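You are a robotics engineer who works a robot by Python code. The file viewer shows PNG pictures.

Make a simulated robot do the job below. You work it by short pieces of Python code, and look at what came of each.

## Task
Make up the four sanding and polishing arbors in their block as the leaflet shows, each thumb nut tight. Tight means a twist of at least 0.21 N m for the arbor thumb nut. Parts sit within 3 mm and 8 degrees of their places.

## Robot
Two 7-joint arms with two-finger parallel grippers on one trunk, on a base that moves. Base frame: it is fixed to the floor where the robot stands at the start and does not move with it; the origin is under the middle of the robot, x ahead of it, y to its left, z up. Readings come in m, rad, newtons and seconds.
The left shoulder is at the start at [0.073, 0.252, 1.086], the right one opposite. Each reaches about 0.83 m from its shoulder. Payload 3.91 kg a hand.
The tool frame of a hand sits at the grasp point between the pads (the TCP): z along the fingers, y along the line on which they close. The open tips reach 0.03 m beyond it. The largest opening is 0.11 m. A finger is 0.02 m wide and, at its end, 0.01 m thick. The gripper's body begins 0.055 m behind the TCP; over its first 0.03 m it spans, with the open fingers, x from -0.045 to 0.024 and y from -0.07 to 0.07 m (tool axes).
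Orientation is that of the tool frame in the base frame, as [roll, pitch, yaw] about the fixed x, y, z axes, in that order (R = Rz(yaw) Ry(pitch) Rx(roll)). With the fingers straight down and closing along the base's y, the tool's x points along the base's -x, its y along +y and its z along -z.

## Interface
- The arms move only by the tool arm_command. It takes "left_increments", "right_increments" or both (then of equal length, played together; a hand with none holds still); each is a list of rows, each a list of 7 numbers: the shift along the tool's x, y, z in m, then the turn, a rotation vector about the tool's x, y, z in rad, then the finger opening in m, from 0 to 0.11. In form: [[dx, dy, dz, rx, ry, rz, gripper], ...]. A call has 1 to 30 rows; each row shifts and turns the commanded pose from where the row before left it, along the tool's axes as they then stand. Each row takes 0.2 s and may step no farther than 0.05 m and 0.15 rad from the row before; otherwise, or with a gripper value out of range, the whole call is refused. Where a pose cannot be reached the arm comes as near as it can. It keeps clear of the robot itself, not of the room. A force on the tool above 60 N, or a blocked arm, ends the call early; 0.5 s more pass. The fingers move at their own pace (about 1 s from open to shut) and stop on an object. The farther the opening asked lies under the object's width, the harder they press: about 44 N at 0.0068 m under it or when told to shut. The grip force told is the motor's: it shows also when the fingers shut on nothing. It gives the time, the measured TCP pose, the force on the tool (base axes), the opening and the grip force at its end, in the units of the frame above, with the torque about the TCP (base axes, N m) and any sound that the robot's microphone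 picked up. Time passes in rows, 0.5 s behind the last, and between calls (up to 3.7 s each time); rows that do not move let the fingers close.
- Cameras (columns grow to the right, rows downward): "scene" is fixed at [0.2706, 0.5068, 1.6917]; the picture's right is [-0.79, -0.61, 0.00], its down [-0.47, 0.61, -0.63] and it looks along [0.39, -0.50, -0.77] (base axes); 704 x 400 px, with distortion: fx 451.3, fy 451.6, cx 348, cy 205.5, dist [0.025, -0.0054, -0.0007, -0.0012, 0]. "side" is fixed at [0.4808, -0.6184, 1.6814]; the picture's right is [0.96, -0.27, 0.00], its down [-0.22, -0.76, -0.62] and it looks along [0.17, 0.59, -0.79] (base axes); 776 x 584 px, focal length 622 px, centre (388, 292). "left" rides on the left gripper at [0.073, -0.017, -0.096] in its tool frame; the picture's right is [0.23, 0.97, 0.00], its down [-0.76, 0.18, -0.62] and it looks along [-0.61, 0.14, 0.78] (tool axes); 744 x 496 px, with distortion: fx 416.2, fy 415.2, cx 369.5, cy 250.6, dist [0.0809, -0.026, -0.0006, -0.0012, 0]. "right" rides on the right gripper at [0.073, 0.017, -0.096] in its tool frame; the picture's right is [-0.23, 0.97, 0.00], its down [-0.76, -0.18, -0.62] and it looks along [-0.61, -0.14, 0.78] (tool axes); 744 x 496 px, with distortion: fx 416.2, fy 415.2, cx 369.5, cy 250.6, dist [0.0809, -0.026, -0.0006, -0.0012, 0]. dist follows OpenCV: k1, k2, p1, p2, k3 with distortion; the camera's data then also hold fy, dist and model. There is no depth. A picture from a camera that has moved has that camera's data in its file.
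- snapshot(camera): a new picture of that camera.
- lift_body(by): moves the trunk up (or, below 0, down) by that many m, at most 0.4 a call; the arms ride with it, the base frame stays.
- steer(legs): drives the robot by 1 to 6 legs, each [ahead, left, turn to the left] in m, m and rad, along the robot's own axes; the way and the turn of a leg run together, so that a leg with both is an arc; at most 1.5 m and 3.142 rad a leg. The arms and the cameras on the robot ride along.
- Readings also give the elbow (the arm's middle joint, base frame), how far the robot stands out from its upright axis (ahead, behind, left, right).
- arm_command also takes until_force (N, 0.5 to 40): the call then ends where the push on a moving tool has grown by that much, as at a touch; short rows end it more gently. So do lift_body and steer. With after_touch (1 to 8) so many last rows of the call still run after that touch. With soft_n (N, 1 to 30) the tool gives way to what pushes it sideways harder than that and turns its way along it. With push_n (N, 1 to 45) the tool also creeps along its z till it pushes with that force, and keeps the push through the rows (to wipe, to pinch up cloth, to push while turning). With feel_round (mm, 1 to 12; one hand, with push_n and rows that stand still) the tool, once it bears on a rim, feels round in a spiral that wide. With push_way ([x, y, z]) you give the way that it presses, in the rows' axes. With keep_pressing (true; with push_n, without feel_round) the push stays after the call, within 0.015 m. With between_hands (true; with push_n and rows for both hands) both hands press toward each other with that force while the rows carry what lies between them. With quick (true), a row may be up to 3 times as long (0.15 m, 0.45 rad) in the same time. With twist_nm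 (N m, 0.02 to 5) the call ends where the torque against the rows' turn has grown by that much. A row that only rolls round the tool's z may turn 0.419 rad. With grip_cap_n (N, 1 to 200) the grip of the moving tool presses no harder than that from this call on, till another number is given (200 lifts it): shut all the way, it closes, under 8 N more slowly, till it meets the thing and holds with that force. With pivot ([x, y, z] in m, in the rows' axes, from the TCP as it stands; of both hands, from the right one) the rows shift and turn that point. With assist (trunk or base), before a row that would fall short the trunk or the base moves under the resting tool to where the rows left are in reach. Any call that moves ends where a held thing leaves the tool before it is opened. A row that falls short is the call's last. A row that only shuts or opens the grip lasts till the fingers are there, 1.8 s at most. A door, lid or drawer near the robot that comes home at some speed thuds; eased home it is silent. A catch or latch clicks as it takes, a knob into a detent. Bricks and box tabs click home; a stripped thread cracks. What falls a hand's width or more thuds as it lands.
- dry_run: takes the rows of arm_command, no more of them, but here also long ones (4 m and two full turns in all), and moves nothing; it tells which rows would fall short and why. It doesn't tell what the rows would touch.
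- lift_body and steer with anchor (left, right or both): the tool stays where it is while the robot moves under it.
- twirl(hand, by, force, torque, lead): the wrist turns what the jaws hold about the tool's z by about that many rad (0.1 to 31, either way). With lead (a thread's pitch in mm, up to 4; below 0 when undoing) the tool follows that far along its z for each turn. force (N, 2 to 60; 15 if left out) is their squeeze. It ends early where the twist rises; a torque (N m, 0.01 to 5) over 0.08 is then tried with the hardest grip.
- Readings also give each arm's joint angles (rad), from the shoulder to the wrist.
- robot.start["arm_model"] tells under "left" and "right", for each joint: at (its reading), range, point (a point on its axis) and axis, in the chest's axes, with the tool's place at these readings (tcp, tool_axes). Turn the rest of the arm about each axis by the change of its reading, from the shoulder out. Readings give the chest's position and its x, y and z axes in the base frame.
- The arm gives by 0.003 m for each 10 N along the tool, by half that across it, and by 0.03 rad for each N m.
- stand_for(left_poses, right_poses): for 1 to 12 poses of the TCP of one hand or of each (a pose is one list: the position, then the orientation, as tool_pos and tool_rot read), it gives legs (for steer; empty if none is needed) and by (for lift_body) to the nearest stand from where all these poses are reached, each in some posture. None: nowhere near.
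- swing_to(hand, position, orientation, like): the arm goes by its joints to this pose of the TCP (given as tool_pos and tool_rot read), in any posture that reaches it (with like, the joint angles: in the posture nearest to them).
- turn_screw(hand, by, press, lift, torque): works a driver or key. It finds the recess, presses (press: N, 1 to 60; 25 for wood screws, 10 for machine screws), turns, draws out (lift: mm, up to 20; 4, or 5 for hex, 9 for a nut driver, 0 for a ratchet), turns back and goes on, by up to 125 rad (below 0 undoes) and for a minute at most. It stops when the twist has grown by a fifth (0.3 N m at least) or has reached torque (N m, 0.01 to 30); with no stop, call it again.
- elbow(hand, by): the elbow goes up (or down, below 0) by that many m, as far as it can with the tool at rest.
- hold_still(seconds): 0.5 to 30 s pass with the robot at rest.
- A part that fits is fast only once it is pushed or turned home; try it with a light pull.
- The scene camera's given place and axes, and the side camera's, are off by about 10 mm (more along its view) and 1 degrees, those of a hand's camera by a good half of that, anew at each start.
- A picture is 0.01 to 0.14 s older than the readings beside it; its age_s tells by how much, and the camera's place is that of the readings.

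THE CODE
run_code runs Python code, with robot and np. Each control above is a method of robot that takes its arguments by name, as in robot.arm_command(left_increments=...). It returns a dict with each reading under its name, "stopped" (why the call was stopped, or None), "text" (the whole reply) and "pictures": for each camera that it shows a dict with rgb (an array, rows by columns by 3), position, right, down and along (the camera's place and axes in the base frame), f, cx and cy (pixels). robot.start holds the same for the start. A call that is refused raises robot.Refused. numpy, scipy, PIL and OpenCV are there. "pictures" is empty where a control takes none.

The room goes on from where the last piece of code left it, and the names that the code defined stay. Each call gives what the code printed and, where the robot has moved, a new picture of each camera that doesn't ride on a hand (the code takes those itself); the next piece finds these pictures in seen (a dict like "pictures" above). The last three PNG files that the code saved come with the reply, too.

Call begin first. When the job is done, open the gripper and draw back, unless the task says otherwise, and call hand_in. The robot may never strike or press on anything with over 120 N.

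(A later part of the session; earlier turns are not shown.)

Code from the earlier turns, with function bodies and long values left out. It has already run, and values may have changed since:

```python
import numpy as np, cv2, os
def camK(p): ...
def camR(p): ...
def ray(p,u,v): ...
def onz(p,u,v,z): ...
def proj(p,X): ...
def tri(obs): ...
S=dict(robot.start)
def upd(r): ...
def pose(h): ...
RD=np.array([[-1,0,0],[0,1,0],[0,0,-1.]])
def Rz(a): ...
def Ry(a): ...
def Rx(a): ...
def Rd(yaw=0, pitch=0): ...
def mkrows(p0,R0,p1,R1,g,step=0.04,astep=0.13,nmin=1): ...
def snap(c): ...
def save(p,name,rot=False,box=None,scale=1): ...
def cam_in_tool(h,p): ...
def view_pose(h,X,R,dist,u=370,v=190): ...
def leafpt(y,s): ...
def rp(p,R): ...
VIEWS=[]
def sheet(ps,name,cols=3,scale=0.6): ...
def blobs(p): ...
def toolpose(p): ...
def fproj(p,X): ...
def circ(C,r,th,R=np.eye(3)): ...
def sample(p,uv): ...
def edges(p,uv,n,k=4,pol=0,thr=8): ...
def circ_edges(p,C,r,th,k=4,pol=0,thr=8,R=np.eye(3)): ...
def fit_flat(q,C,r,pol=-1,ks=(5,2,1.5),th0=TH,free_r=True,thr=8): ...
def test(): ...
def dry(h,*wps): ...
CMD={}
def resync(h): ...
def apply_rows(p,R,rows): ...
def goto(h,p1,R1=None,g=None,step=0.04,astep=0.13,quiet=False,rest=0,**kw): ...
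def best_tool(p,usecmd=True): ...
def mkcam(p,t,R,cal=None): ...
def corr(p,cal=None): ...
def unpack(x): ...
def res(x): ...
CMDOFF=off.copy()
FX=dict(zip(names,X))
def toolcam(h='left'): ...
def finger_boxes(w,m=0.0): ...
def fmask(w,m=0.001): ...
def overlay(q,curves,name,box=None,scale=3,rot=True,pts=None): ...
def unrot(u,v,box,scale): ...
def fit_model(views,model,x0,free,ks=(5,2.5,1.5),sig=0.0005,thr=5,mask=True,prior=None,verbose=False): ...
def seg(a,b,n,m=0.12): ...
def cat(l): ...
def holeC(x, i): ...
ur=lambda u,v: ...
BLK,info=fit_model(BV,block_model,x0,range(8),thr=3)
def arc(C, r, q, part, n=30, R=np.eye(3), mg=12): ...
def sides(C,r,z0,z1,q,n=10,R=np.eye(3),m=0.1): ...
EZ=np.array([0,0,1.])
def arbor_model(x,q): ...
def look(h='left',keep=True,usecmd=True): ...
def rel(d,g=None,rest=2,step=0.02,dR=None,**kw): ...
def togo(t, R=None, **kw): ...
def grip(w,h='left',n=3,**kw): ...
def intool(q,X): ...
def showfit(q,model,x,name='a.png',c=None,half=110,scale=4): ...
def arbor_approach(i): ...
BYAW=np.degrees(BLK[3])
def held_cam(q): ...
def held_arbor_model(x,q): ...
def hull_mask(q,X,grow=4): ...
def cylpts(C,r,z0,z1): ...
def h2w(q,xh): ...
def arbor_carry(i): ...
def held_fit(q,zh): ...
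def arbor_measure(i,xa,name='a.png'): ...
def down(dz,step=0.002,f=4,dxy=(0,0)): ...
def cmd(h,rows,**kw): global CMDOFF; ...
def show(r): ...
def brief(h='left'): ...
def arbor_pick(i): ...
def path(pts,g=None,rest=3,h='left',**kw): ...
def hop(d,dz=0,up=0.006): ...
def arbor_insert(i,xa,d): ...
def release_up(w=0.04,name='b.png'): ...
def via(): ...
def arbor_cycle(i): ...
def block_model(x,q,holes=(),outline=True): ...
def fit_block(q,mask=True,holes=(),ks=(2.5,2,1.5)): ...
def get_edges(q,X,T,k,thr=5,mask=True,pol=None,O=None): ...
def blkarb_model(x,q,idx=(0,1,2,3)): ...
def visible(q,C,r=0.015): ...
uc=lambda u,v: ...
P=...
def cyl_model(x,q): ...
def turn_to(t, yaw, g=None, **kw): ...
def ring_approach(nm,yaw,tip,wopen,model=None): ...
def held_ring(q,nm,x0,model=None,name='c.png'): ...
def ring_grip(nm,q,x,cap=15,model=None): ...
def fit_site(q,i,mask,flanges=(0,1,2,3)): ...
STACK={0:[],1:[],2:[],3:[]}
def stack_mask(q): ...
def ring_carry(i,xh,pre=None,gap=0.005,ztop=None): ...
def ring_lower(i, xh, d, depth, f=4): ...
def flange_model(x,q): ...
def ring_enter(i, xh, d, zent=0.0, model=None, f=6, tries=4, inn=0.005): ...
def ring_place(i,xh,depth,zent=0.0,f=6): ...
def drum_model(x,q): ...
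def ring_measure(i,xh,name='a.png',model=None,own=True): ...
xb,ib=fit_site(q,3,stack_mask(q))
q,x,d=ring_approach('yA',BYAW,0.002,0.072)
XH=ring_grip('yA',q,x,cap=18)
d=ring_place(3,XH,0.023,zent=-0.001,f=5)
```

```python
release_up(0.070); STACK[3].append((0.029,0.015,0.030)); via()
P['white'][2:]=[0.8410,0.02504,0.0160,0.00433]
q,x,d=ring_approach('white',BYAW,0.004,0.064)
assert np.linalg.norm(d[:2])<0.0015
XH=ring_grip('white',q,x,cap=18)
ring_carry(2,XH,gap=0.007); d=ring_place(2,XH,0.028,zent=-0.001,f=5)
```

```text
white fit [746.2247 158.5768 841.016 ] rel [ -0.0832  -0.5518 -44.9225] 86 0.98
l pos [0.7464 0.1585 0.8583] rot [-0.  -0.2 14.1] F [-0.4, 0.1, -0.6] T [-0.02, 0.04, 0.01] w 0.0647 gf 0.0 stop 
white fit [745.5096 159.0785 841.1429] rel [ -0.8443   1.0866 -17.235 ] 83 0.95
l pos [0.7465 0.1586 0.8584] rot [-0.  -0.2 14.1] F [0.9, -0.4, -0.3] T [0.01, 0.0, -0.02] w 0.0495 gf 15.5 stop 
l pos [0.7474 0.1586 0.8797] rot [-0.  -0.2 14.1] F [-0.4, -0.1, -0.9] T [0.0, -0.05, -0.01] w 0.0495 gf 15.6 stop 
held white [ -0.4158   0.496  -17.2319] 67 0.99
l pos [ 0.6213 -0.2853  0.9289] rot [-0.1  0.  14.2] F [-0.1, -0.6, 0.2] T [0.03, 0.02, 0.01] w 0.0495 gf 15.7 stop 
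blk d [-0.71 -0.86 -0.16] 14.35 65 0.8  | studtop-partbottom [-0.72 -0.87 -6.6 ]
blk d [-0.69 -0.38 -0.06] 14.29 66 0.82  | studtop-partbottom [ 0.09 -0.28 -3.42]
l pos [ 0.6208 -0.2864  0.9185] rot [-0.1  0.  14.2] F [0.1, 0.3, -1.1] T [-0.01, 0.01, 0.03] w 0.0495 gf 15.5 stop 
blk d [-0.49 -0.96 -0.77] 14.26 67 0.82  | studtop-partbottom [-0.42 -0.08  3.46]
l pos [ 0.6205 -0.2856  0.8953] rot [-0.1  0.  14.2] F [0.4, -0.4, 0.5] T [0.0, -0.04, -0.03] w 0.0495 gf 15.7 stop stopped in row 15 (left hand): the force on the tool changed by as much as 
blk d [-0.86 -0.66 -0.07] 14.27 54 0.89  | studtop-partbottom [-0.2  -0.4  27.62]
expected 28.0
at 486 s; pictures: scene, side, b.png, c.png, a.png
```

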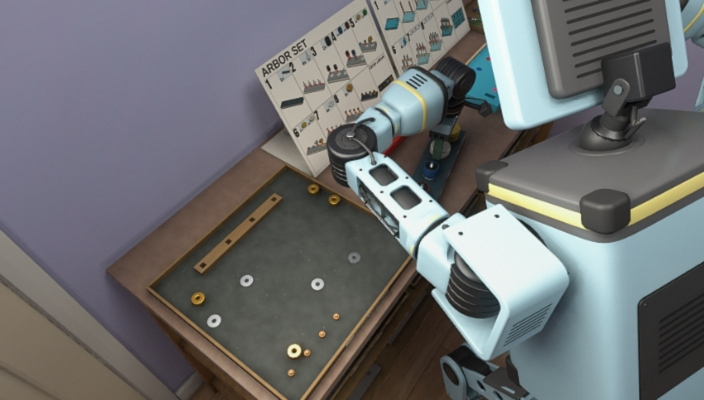

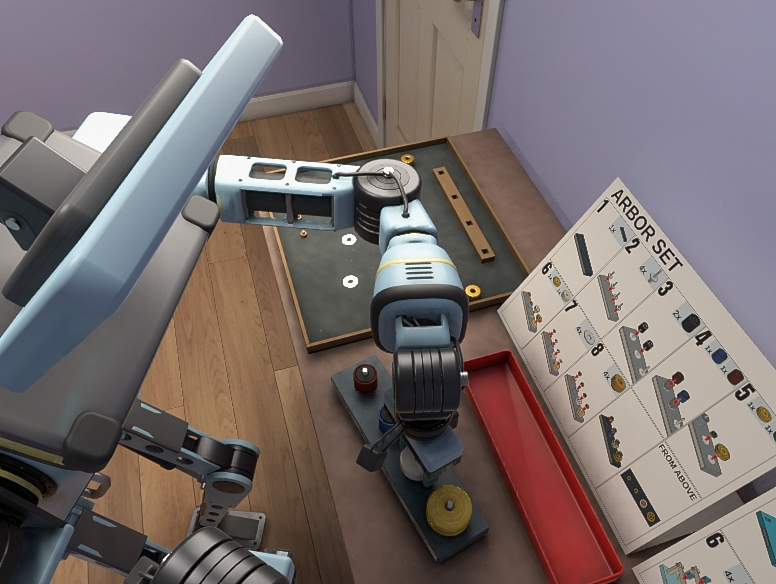

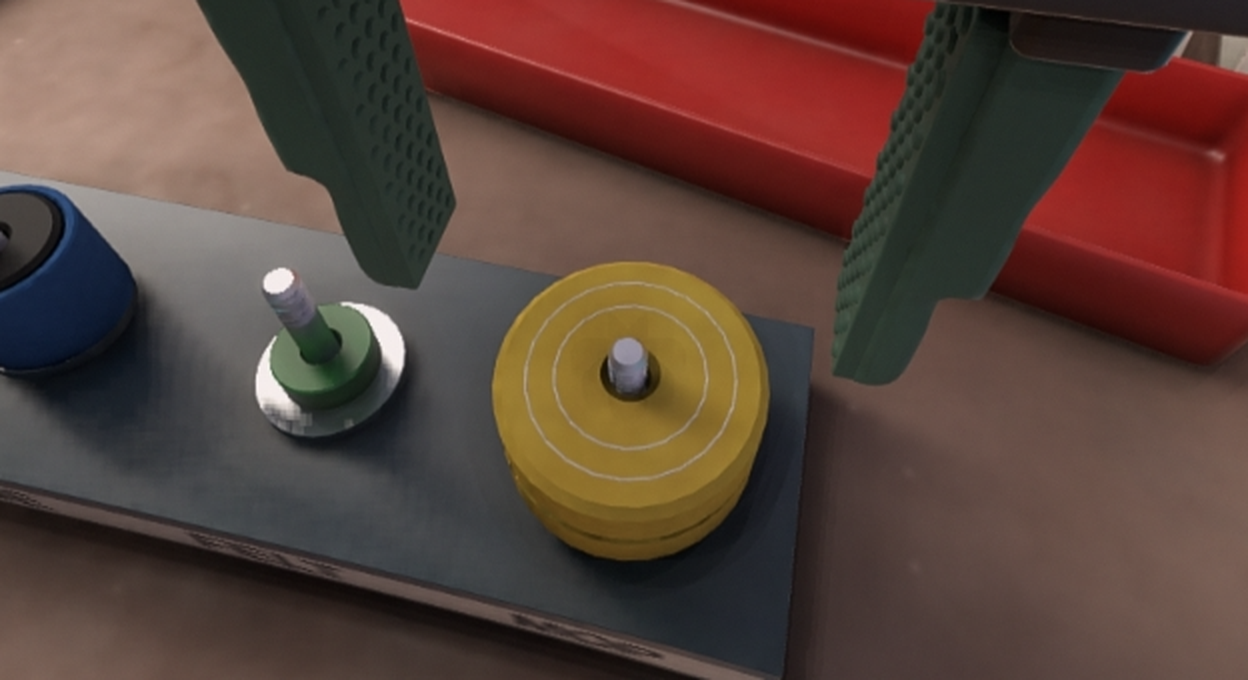

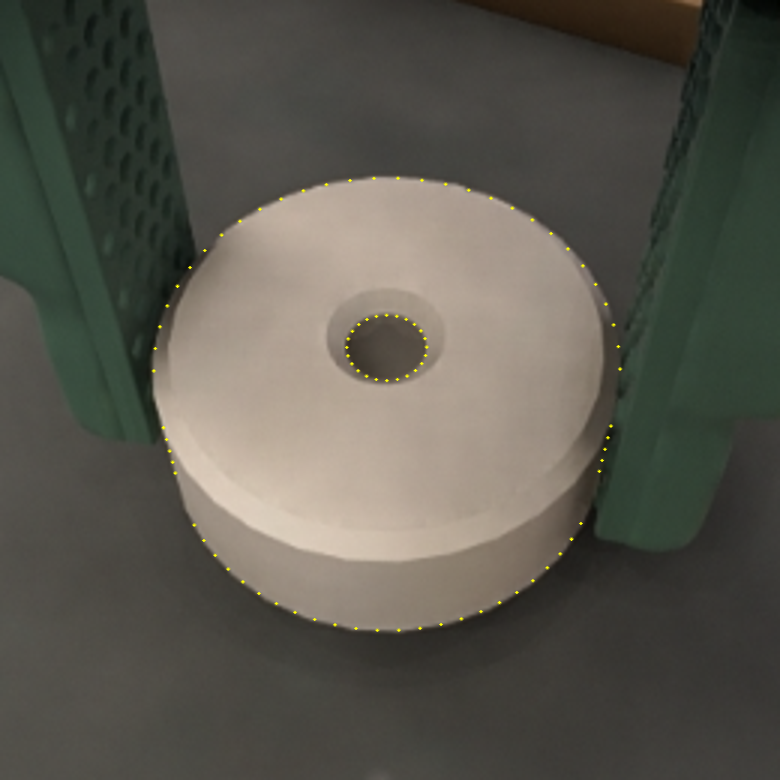

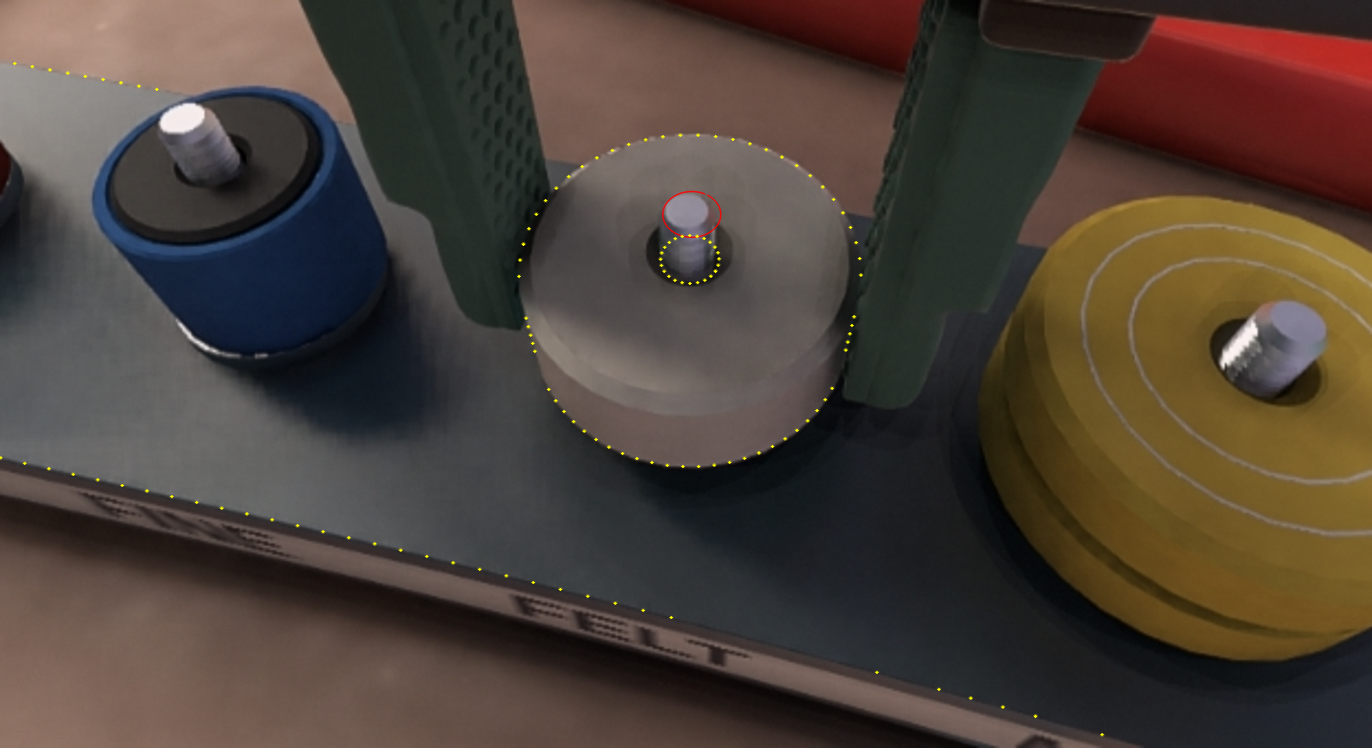

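```python
release_up(0.060); STACK[2].append((0.025,0.010,0.030)); via()
def washer_model(x,q):
    C=np.array(x[:3]); r,h,rh=x[3:6]
    return cat([arc(C,r,q,'far',30),arc(C-EZ*h,r,q,'near',30),arc(C,rh,q,'near',14),arc(C-EZ*h,rh,q,'far',14)])
for nm in ('w1','w2','w3','w4'):
    x0=[*FX[nm][:2],0.8255,0.0137,0.0012,0.0046]
    vs=[q for q in VIEWS if visible(q,x0[:3],0.014)][-8:]
    x,info=fit_model(vs,washer_model,x0,range(6),ks=(4,2,1.5),thr=5); P[nm]=x; print(nm,len(vs),x*1000,info['n'],round(info['inl'],2))
```

```text
w1 8 [611.8165  88.5662 822.2418  13.7444   0.4179   4.791 ] 704 0.94
w2 8 [632.802  183.9633 825.547   13.4822   1.1164   4.8859] 682 0.95
w3 8 [758.82   271.206  825.7287  13.523    0.8387   4.8473] 626 0.95
w4 7 [743.5281 375.6285 825.1955  13.506    0.5492   4.9189] 610 0.97
at 491 s; pictures: scene, side, b.png
```

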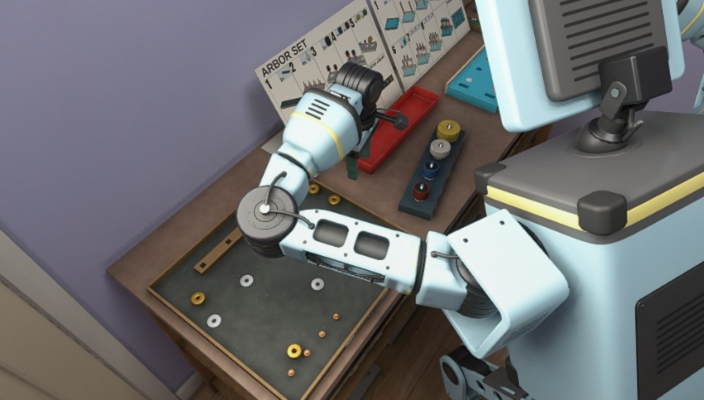

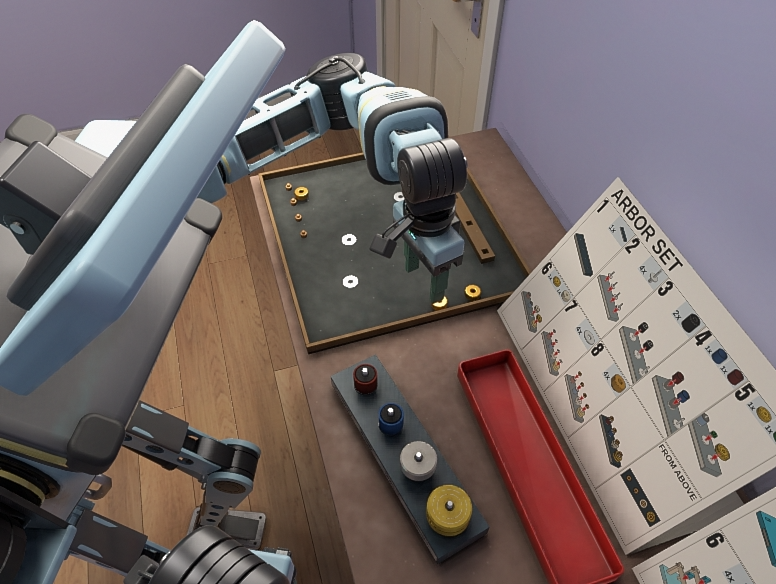

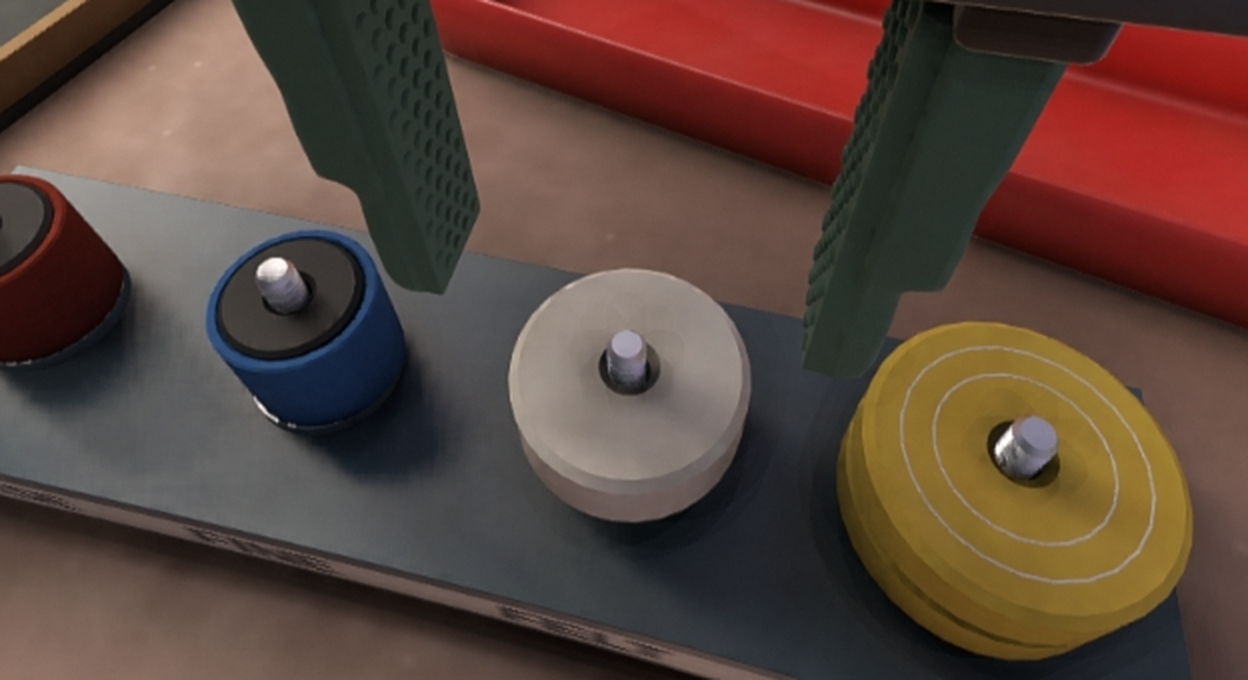

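```python
for nm in ('w1','w2','w3','w4'): P[nm]=np.array([*FX[nm][:2],0.8255,0.0135,0.001,0.00487])
def washer_down(nm,yaw):
    q,x,d=ring_approach(nm,yaw,0.004,0.040,model=washer_model)
    rel([d[0]*0.7,d[1]*0.7,0],rest=0)
    r=down(0.008,step=0.0005,f=3)
    r=upd(robot.hold_still(seconds=0.6)); brief()
    q=look(); x,info=fit_model([q],washer_model,x,range(3),ks=(3,1.5),thr=5,prior=[(2,0.8255,0.0002)]); print('rel',(x[:3]-q['T'][0])*1000,info['n'],info['inl'])
    showfit(q,washer_model,x,'c.png',half=110,scale=3.5); return q,x
q,x=washer_down('w1',BYAW)
```

```text
w1 fit [611.71    84.457  825.5876] rel [ -0.7629   1.3513 -44.3459] 88 0.92
l pos [0.6115 0.0853 0.8573] rot [-0.  -0.  14.2] F [-0.3, 1.1, 0.0] T [0.0, -0.01, 0.0] w 0.0401 gf 0.0 stop 
w1 fit [611.6499  84.8602 825.4973] rel [  0.3249   0.0107 -32.1592] 88 0.92
l pos [0.6109 0.0839 0.8559] rot [-0.  -0.  14.2] F [1.1, 0.7, 0.2] T [0.02, -0.02, -0.03] w 0.0401 gf 0.0 stop stopped in row 6 (left hand): the force on the tool changed by as much as w
l pos [0.6109 0.0839 0.8559] rot [-0.  -0.  14.2] F [0.9, -0.6, 0.0] T [0.0, -0.02, -0.01] w 0.0401 gf 0.0 stop 
rel [ -0.3469   0.7955 -30.8071] 87 0.8850574712643678
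at 499 s; pictures: scene, side, c.png
```

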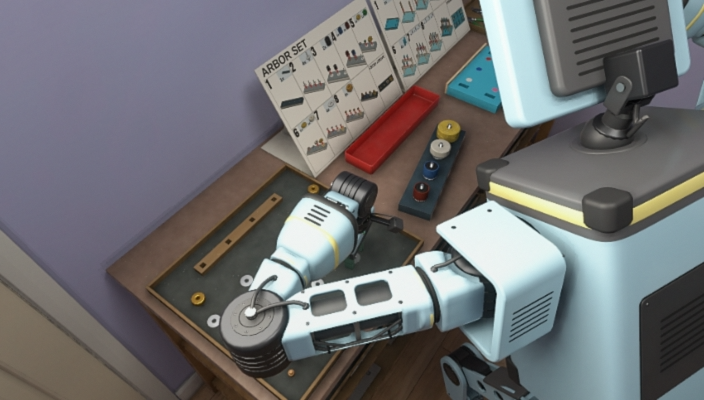

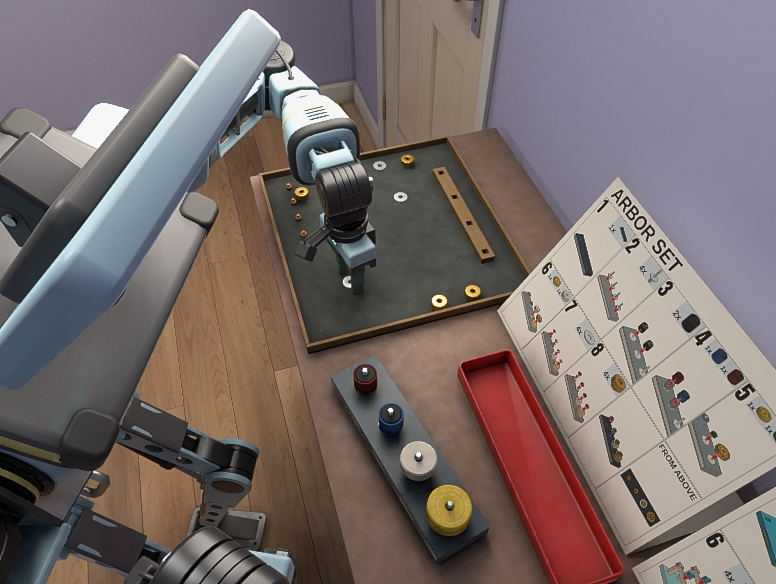

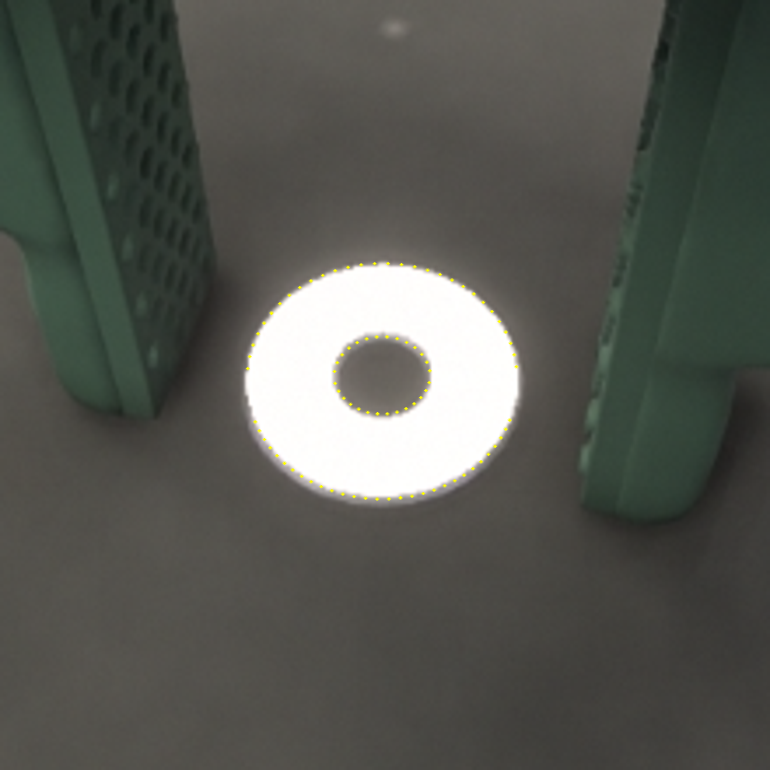

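```python
def meanF(s=0.6):
    upd(robot.hold_still(seconds=s)); return np.array(S['left_wrist_force'])
for k in range(6):
    rel([0,0,-0.0005],rest=1); F=meanF()
    q=look(); x,info=fit_model([q],washer_model,x,range(3),ks=(3,1.5),thr=5,prior=[(2,0.8255,0.0002)])
    print(round(CMD['left'][0][2]+CMDOFF[2],4),S['left_tool_pos'][2],F,(x[:3]-q['T'][0])*1000,fproj(q,x[:3])[0])
    if F[2]>1.5: break
```

```text
0.8554 0.8559 [-0.3  0.2 -0.5] [ -0.2101   0.819  -31.0117] [370.2019 200.2716]
0.8549 0.8559 [ 0.2 -0.2  3.4] [ -0.2517   0.8164 -30.9656] [370.234  200.2477]
at 501 s; pictures: scene, side
```

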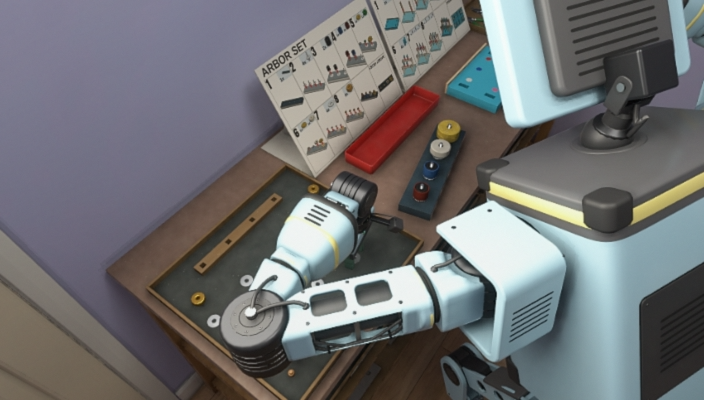

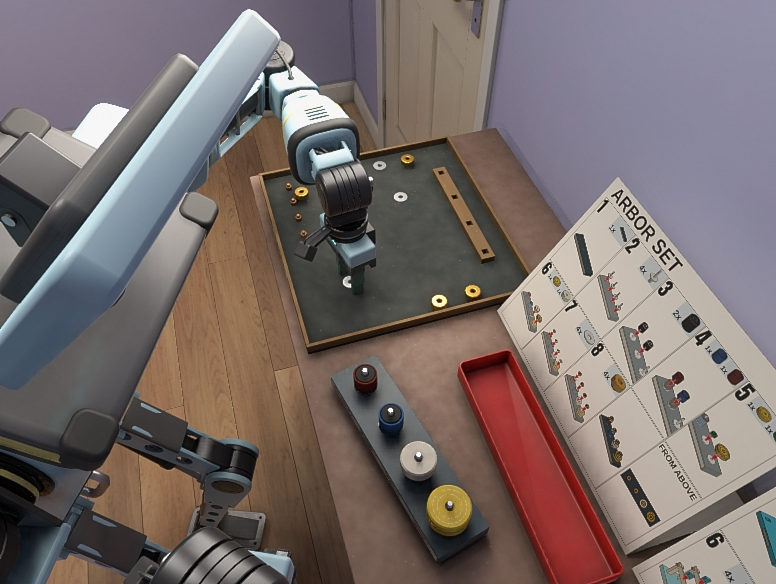

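```python
def washer_grip(q,x,cap=14):
    t,R=q['T']; xh=np.array(x); xh[:3]=RD@R.T@(x[:3]-t); xh[1]=0.0004
    grip(0.032,n=2); grip(0.0,grip_cap_n=cap,n=7); brief()
    r=rel([0,0,0.015],step=0.003,rest=2); brief()
    return xh
xh=washer_grip(q,x); q=look()
XH=held_ring(q,'w',xh,washer_model,None); showfit(held_cam(q),washer_model,XH,'c.png',half=90,scale=5)
```

```text
l pos [0.6109 0.0839 0.8559] rot [-0.  -0.  14.2] F [0.5, 0.8, 3.5] T [0.03, 0.04, 0.03] w 0.0268 gf 12.7 stop 
l pos [0.6111 0.0858 0.8693] rot [-0.  -0.1 14.2] F [-0.5, -0.3, -0.9] T [0.0, 0.01, -0.02] w 0.0268 gf 11.8 stop 
held w [  0.0361   0.6365 -30.9656] 74 0.78
at 506 s; pictures: scene, side, c.png
```

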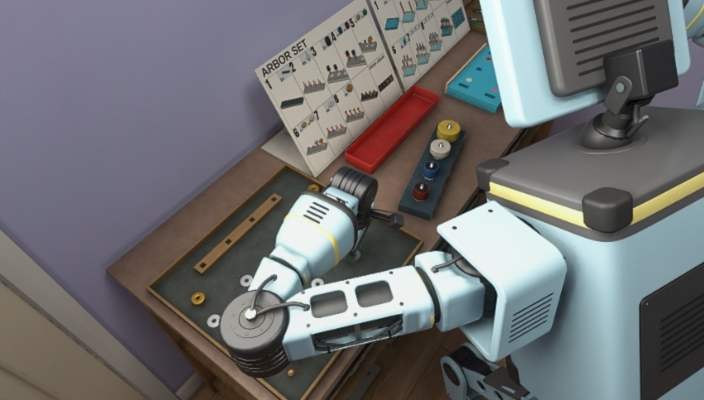

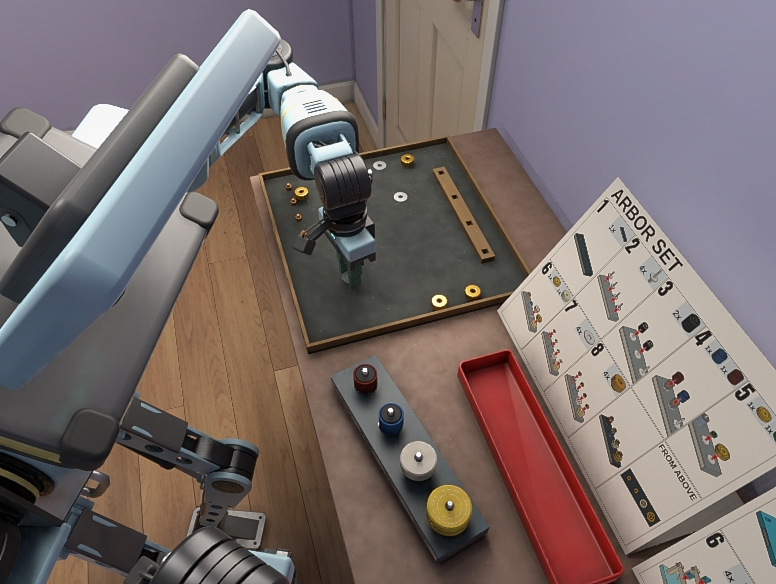

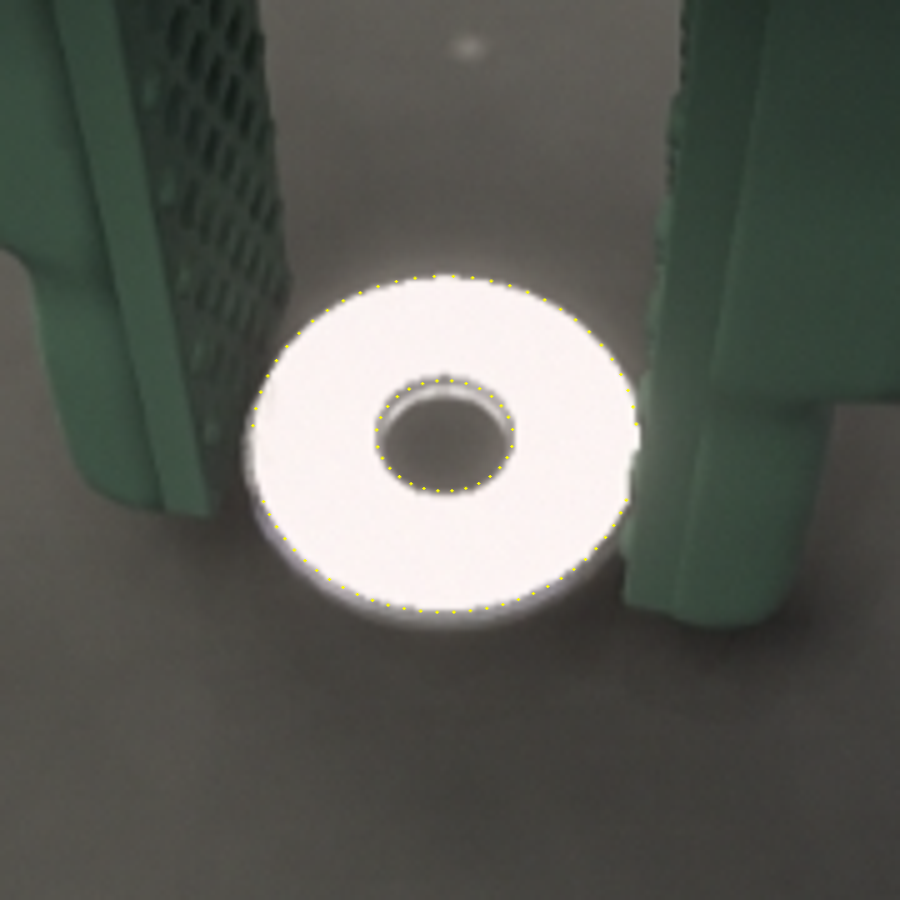

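```python
def washer_model(x,q):
    C=np.array(x[:3]); r,h,rh=x[3:6]
    return cat([arc(C,r,q,'far',30),arc(C,r-0.0001,q,'near',24),arc(C,rh+0.0001,q,'near',14),arc(C-EZ*h,r,q,[(-50,50)],10),arc(C-EZ*h,rh,q,[(130,230)],6)])
hq=held_cam(q)
x,info=fit_model([hq],washer_model,[0,0.0004,-0.0302,0.0135,0.0018,0.00487],[0,1,2,4],ks=(2,1.2,1.2),thr=5); print(x*1000,info['n'],info['inl'])
showfit(hq,washer_model,x,'c.png',half=90,scale=5)
XH=x.copy()
p,R=CMD['left']; goto('left',[p[0],p[1],0.975],step=0.02,quiet=True)
ring_carry(3,XH,gap=0.006); d=ring_measure(3,XH,model=washer_model)
```

```text
[ -1.2897   0.3406 -29.2621  13.5     -0.0389   4.87  ] 70 1.0
l pos [ 0.6405 -0.3599  0.924 ] rot [ 0.  -0.2 14.2] F [-0.1, 0.1, 0.0] T [-0.01, 0.0, 0.0] w 0.0268 gf 11.9 stop 
blk d [-0.89 -0.22 -2.17] 14.21 79 0.89  | studtop-partbottom [-1.26 -0.16 -7.98]
at 513 s; pictures: scene, side, c.png, a.png
```

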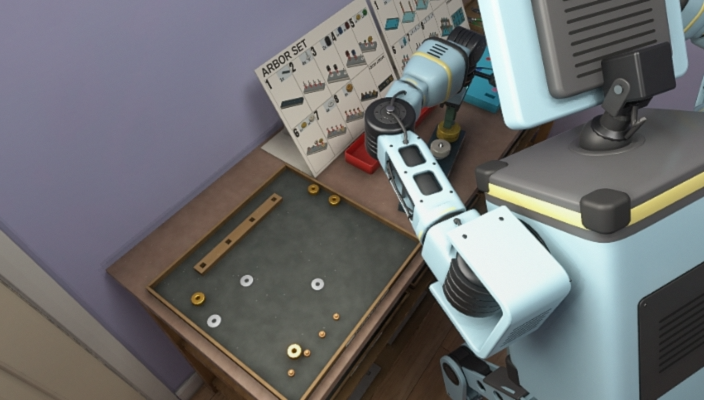

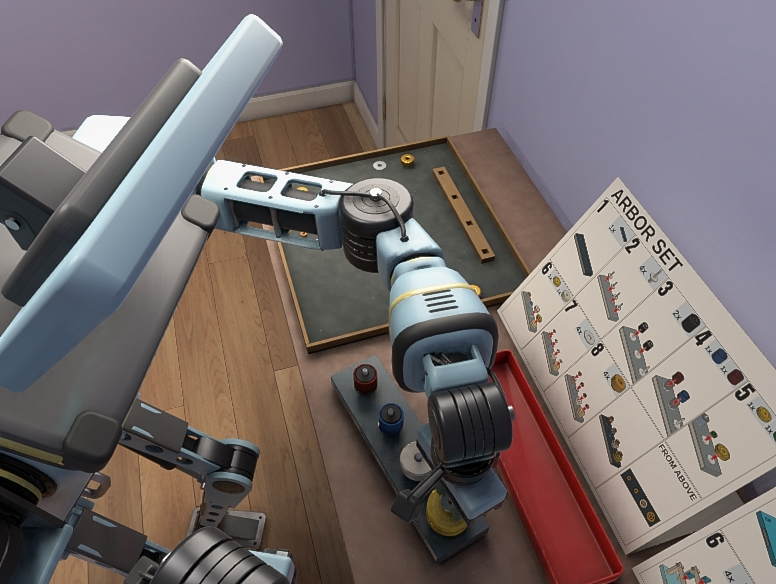

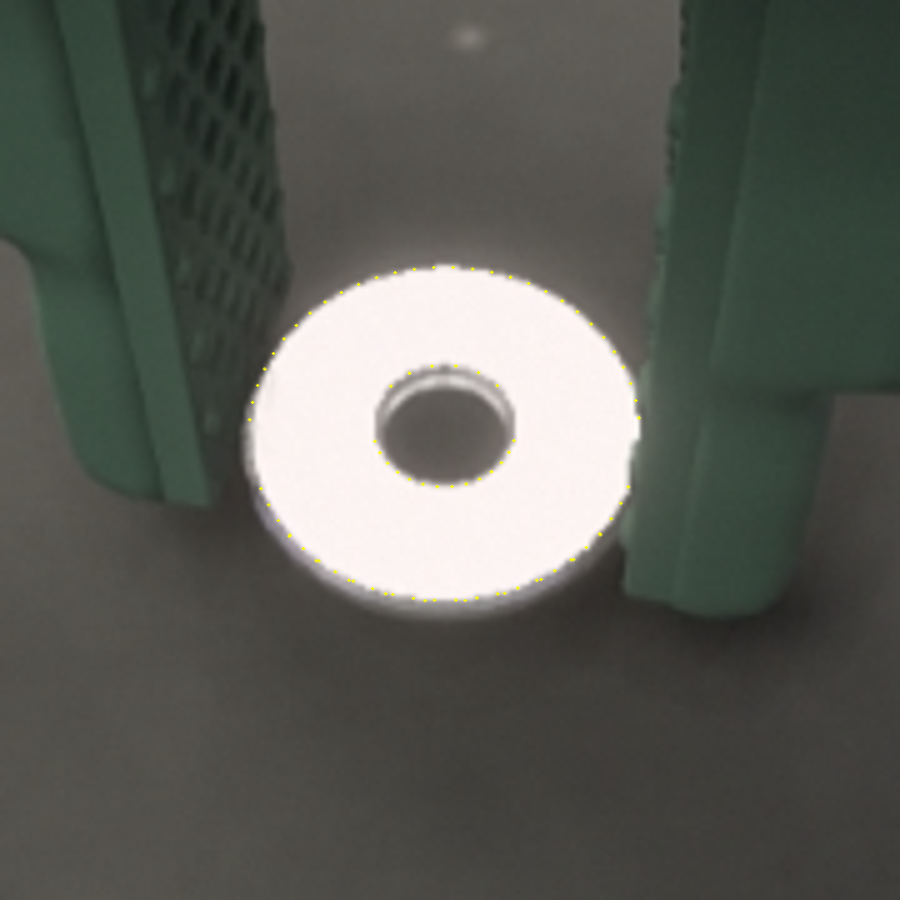

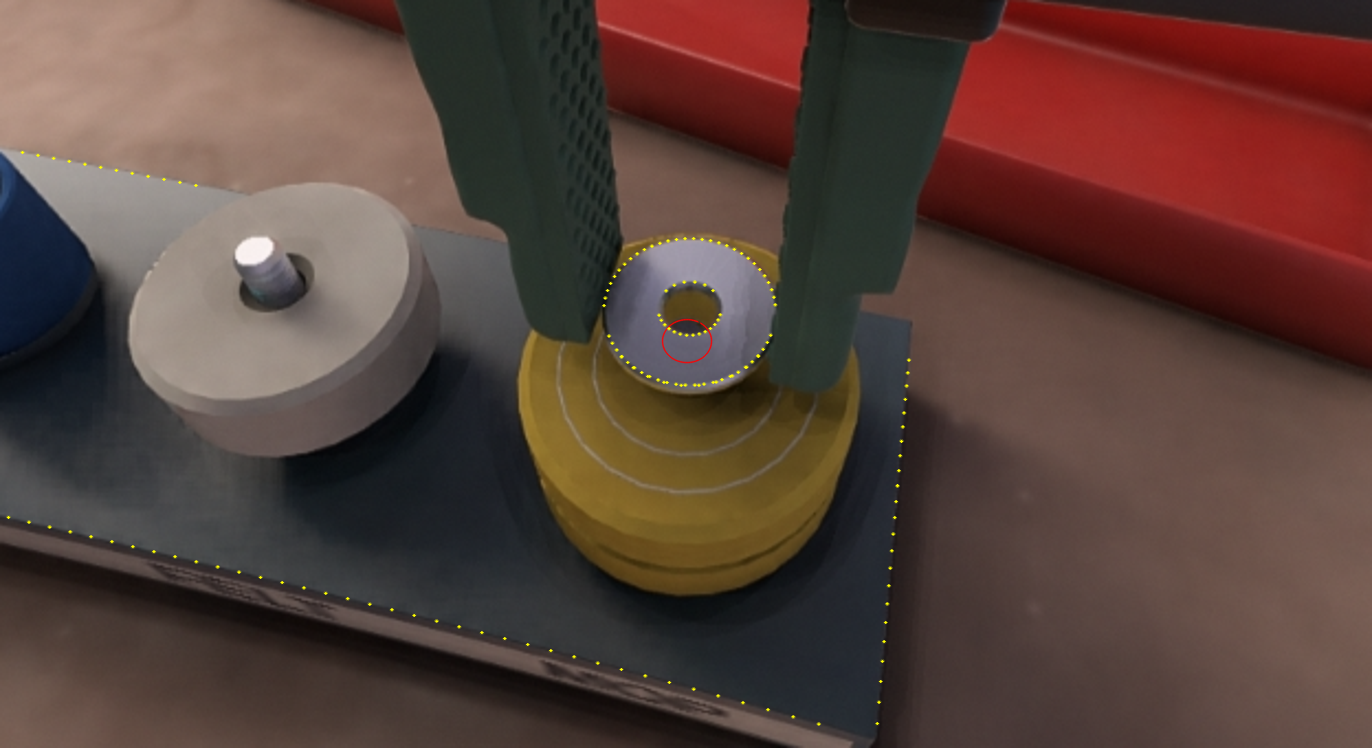

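```python
def washer_held(q,name=None):
    hq=held_cam(q)
    x,info=fit_model([hq],washer_model,[0,0.0004,-0.0298,0.0135,0.0016,0.00487],[0,1],ks=(5,2,1.2),thr=5); print('held',x[:3]*1000,info['n'],round(info['inl'],2))
    x2,info=fit_model([hq],washer_model,x,[0,1,2],ks=(1.2,1.2),thr=5); print('free z',x2[:3]*1000,round(info['inl'],2))
    if name: showfit(hq,washer_model,x,name,half=70,scale=6)
    return x
XH=washer_held(look())
d=ring_measure(3,XH,model=washer_model)
rel([d[0]*0.8,d[1]*0.8,d[2]+0.002],step=0.002,rest=3); d=ring_measure(3,XH,model=washer_model)
XH2=washer_held(look(),'c.png')
```

```text
held [ -0.9475   0.4271 -29.8   ] 49 0.98
free z [ -0.6498   0.4665 -30.3203] 0.94
blk d [-0.88 -0.22 -2.2 ] 14.21 79 0.9  | studtop-partbottom [-1.57 -0.33 -5.83]
blk d [-0.78  0.16 -0.01] 14.3 24 1.0  | studtop-partbottom [-0.37  0.24  0.04]
held [ -0.949    0.4377 -29.8   ] 49 0.96
free z [ -0.7421   0.4638 -30.1723] 0.94
at 514 s; pictures: scene, side, a.png, c.png
```

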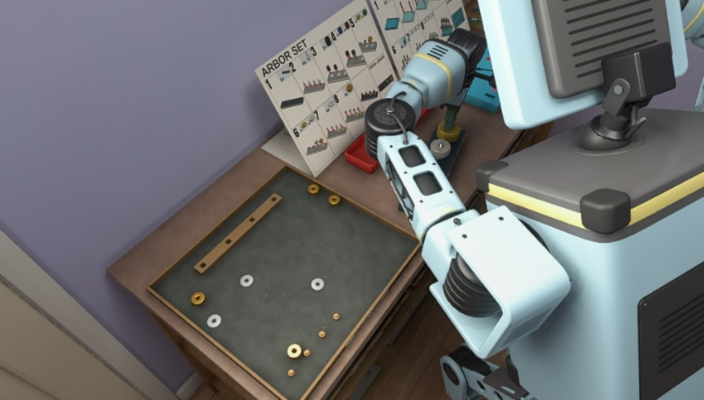

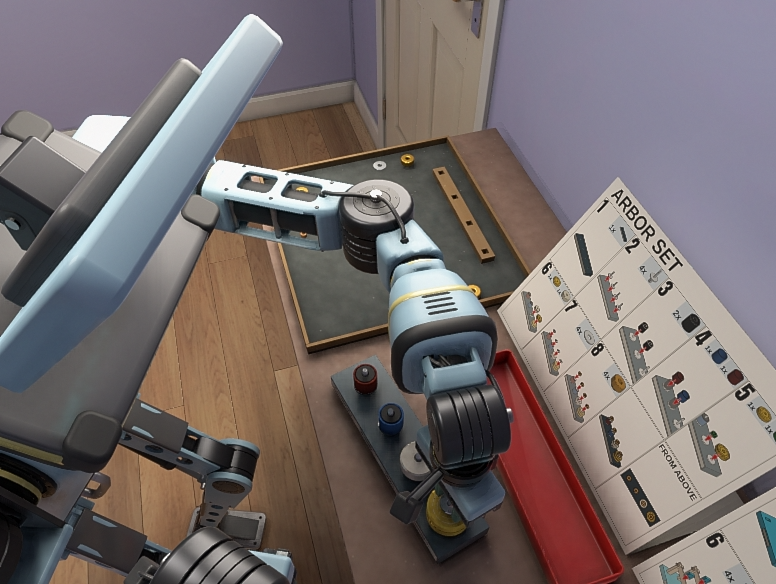

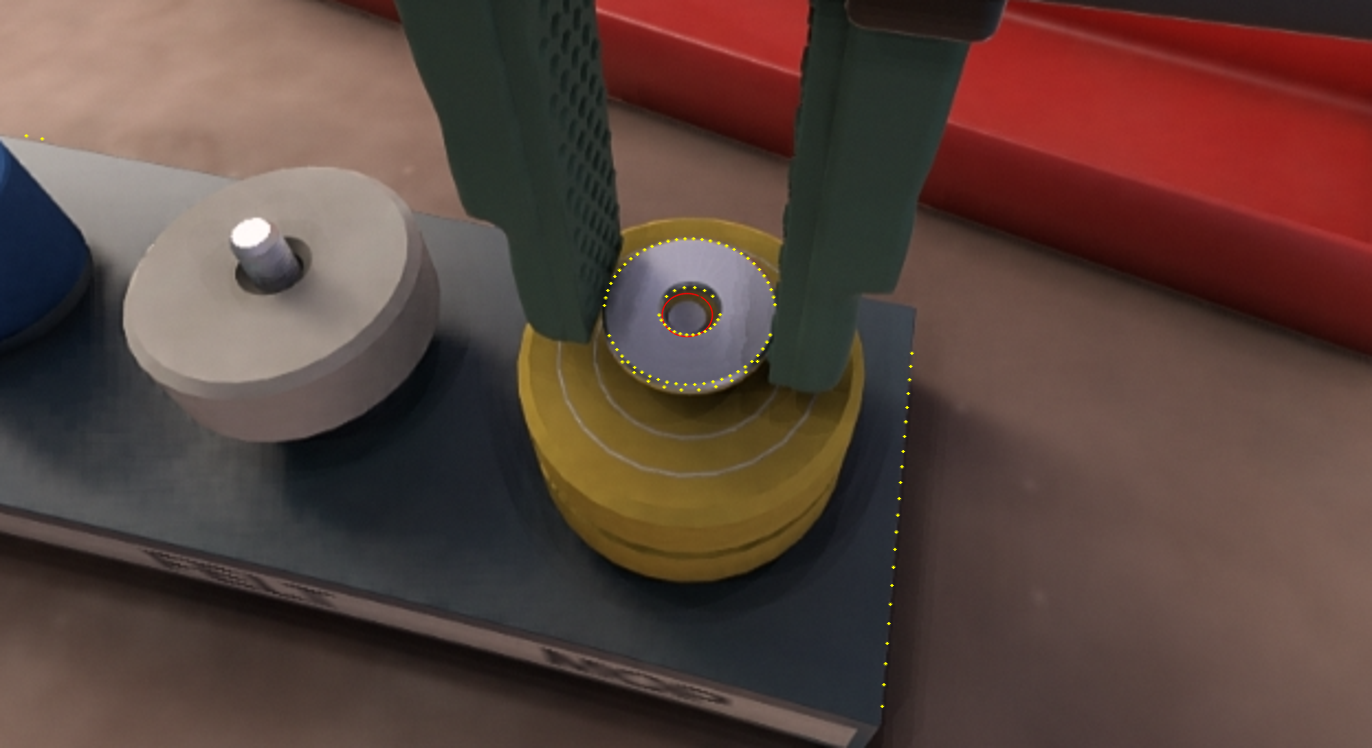

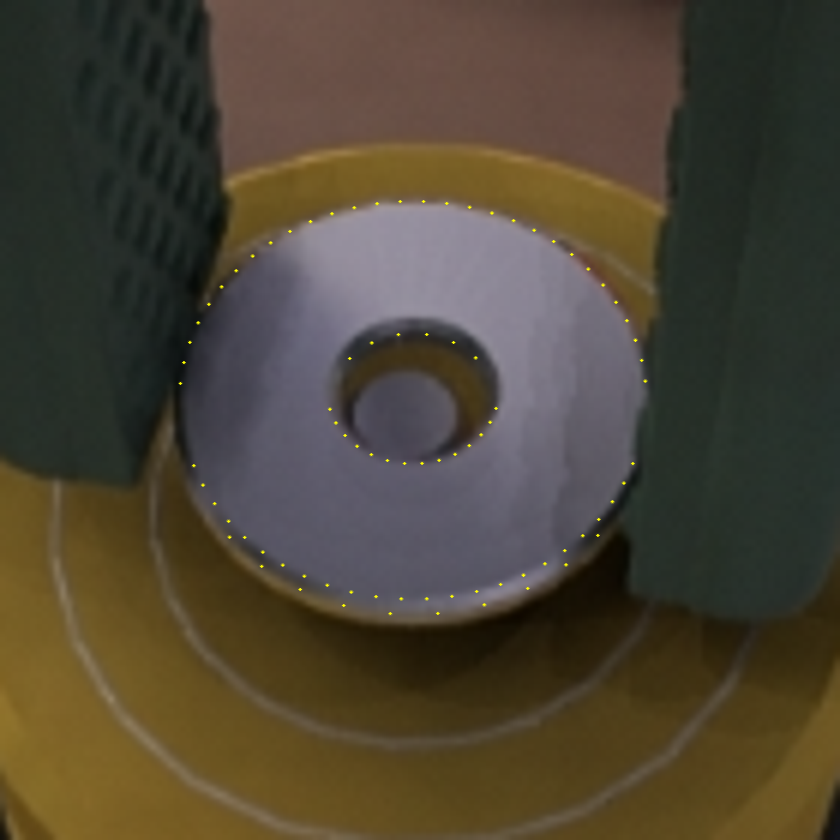

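```python
SOFF={0:np.zeros(4),1:np.zeros(4),2:np.array([-0.0006,-0.0005,-0.0002,0]),3:np.array([-0.0008,-0.0002,-0.0016,-0.001])}
def fit_site(q,i,mask,flanges=(0,1,2,3)):
    m=lambda x,q:blkarb_model(x,q,flanges); best=None
    for dz in (0,-0.0012,0.0012):
        B=BLK.copy(); B[:4]+=SOFF[i]; B0=B.copy(); B0[2]+=dz
        x,info=fit_model([q],m,[*B0,0.0038],range(4),ks=(2.5,2,1.5),thr=3,mask=mask,prior=[(0,B[0],0.001),(1,B[1],0.001),(2,B[2],0.0003),(3,B[3],0.003)])
        sc_=info['n']*info['inl']-3*abs(x[2]-B[2])*1000
        if best is None or sc_>best[0]: best=(sc_,x,info)
    return best[1],best[2]
XH[4]=0.0025
d=ring_measure(3,XH,model=washer_model)
rel([0,0.0003,0],rest=0); r=down(0.015,step=0.0007,f=3); d=ring_measure(3,XH,model=washer_model); washer_held(look(),'c.png')
```

```text
blk d [-0.65 -0.13 -2.09] 14.3 78 0.92  | studtop-partbottom [-0.25 -0.05 -1.15]
l pos [ 0.6402 -0.3595  0.9122] rot [ 0.  -0.2 14.2] F [0.7, 0.6, -0.8] T [0.01, 0.0, -0.03] w 0.0268 gf 12.6 stop stopped in row 18 (left hand): the force on the tool changed by as much as 
blk d [-0.26 -0.11 -1.56] 14.26 73 0.89  | studtop-partbottom [0.14 0.19 8.19]
held [ -0.9731   0.4254 -29.8   ] 56 0.95
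free z [ -0.8338   0.4534 -30.0402] 0.95
at 518 s; pictures: scene, side, a.png, c.png
```

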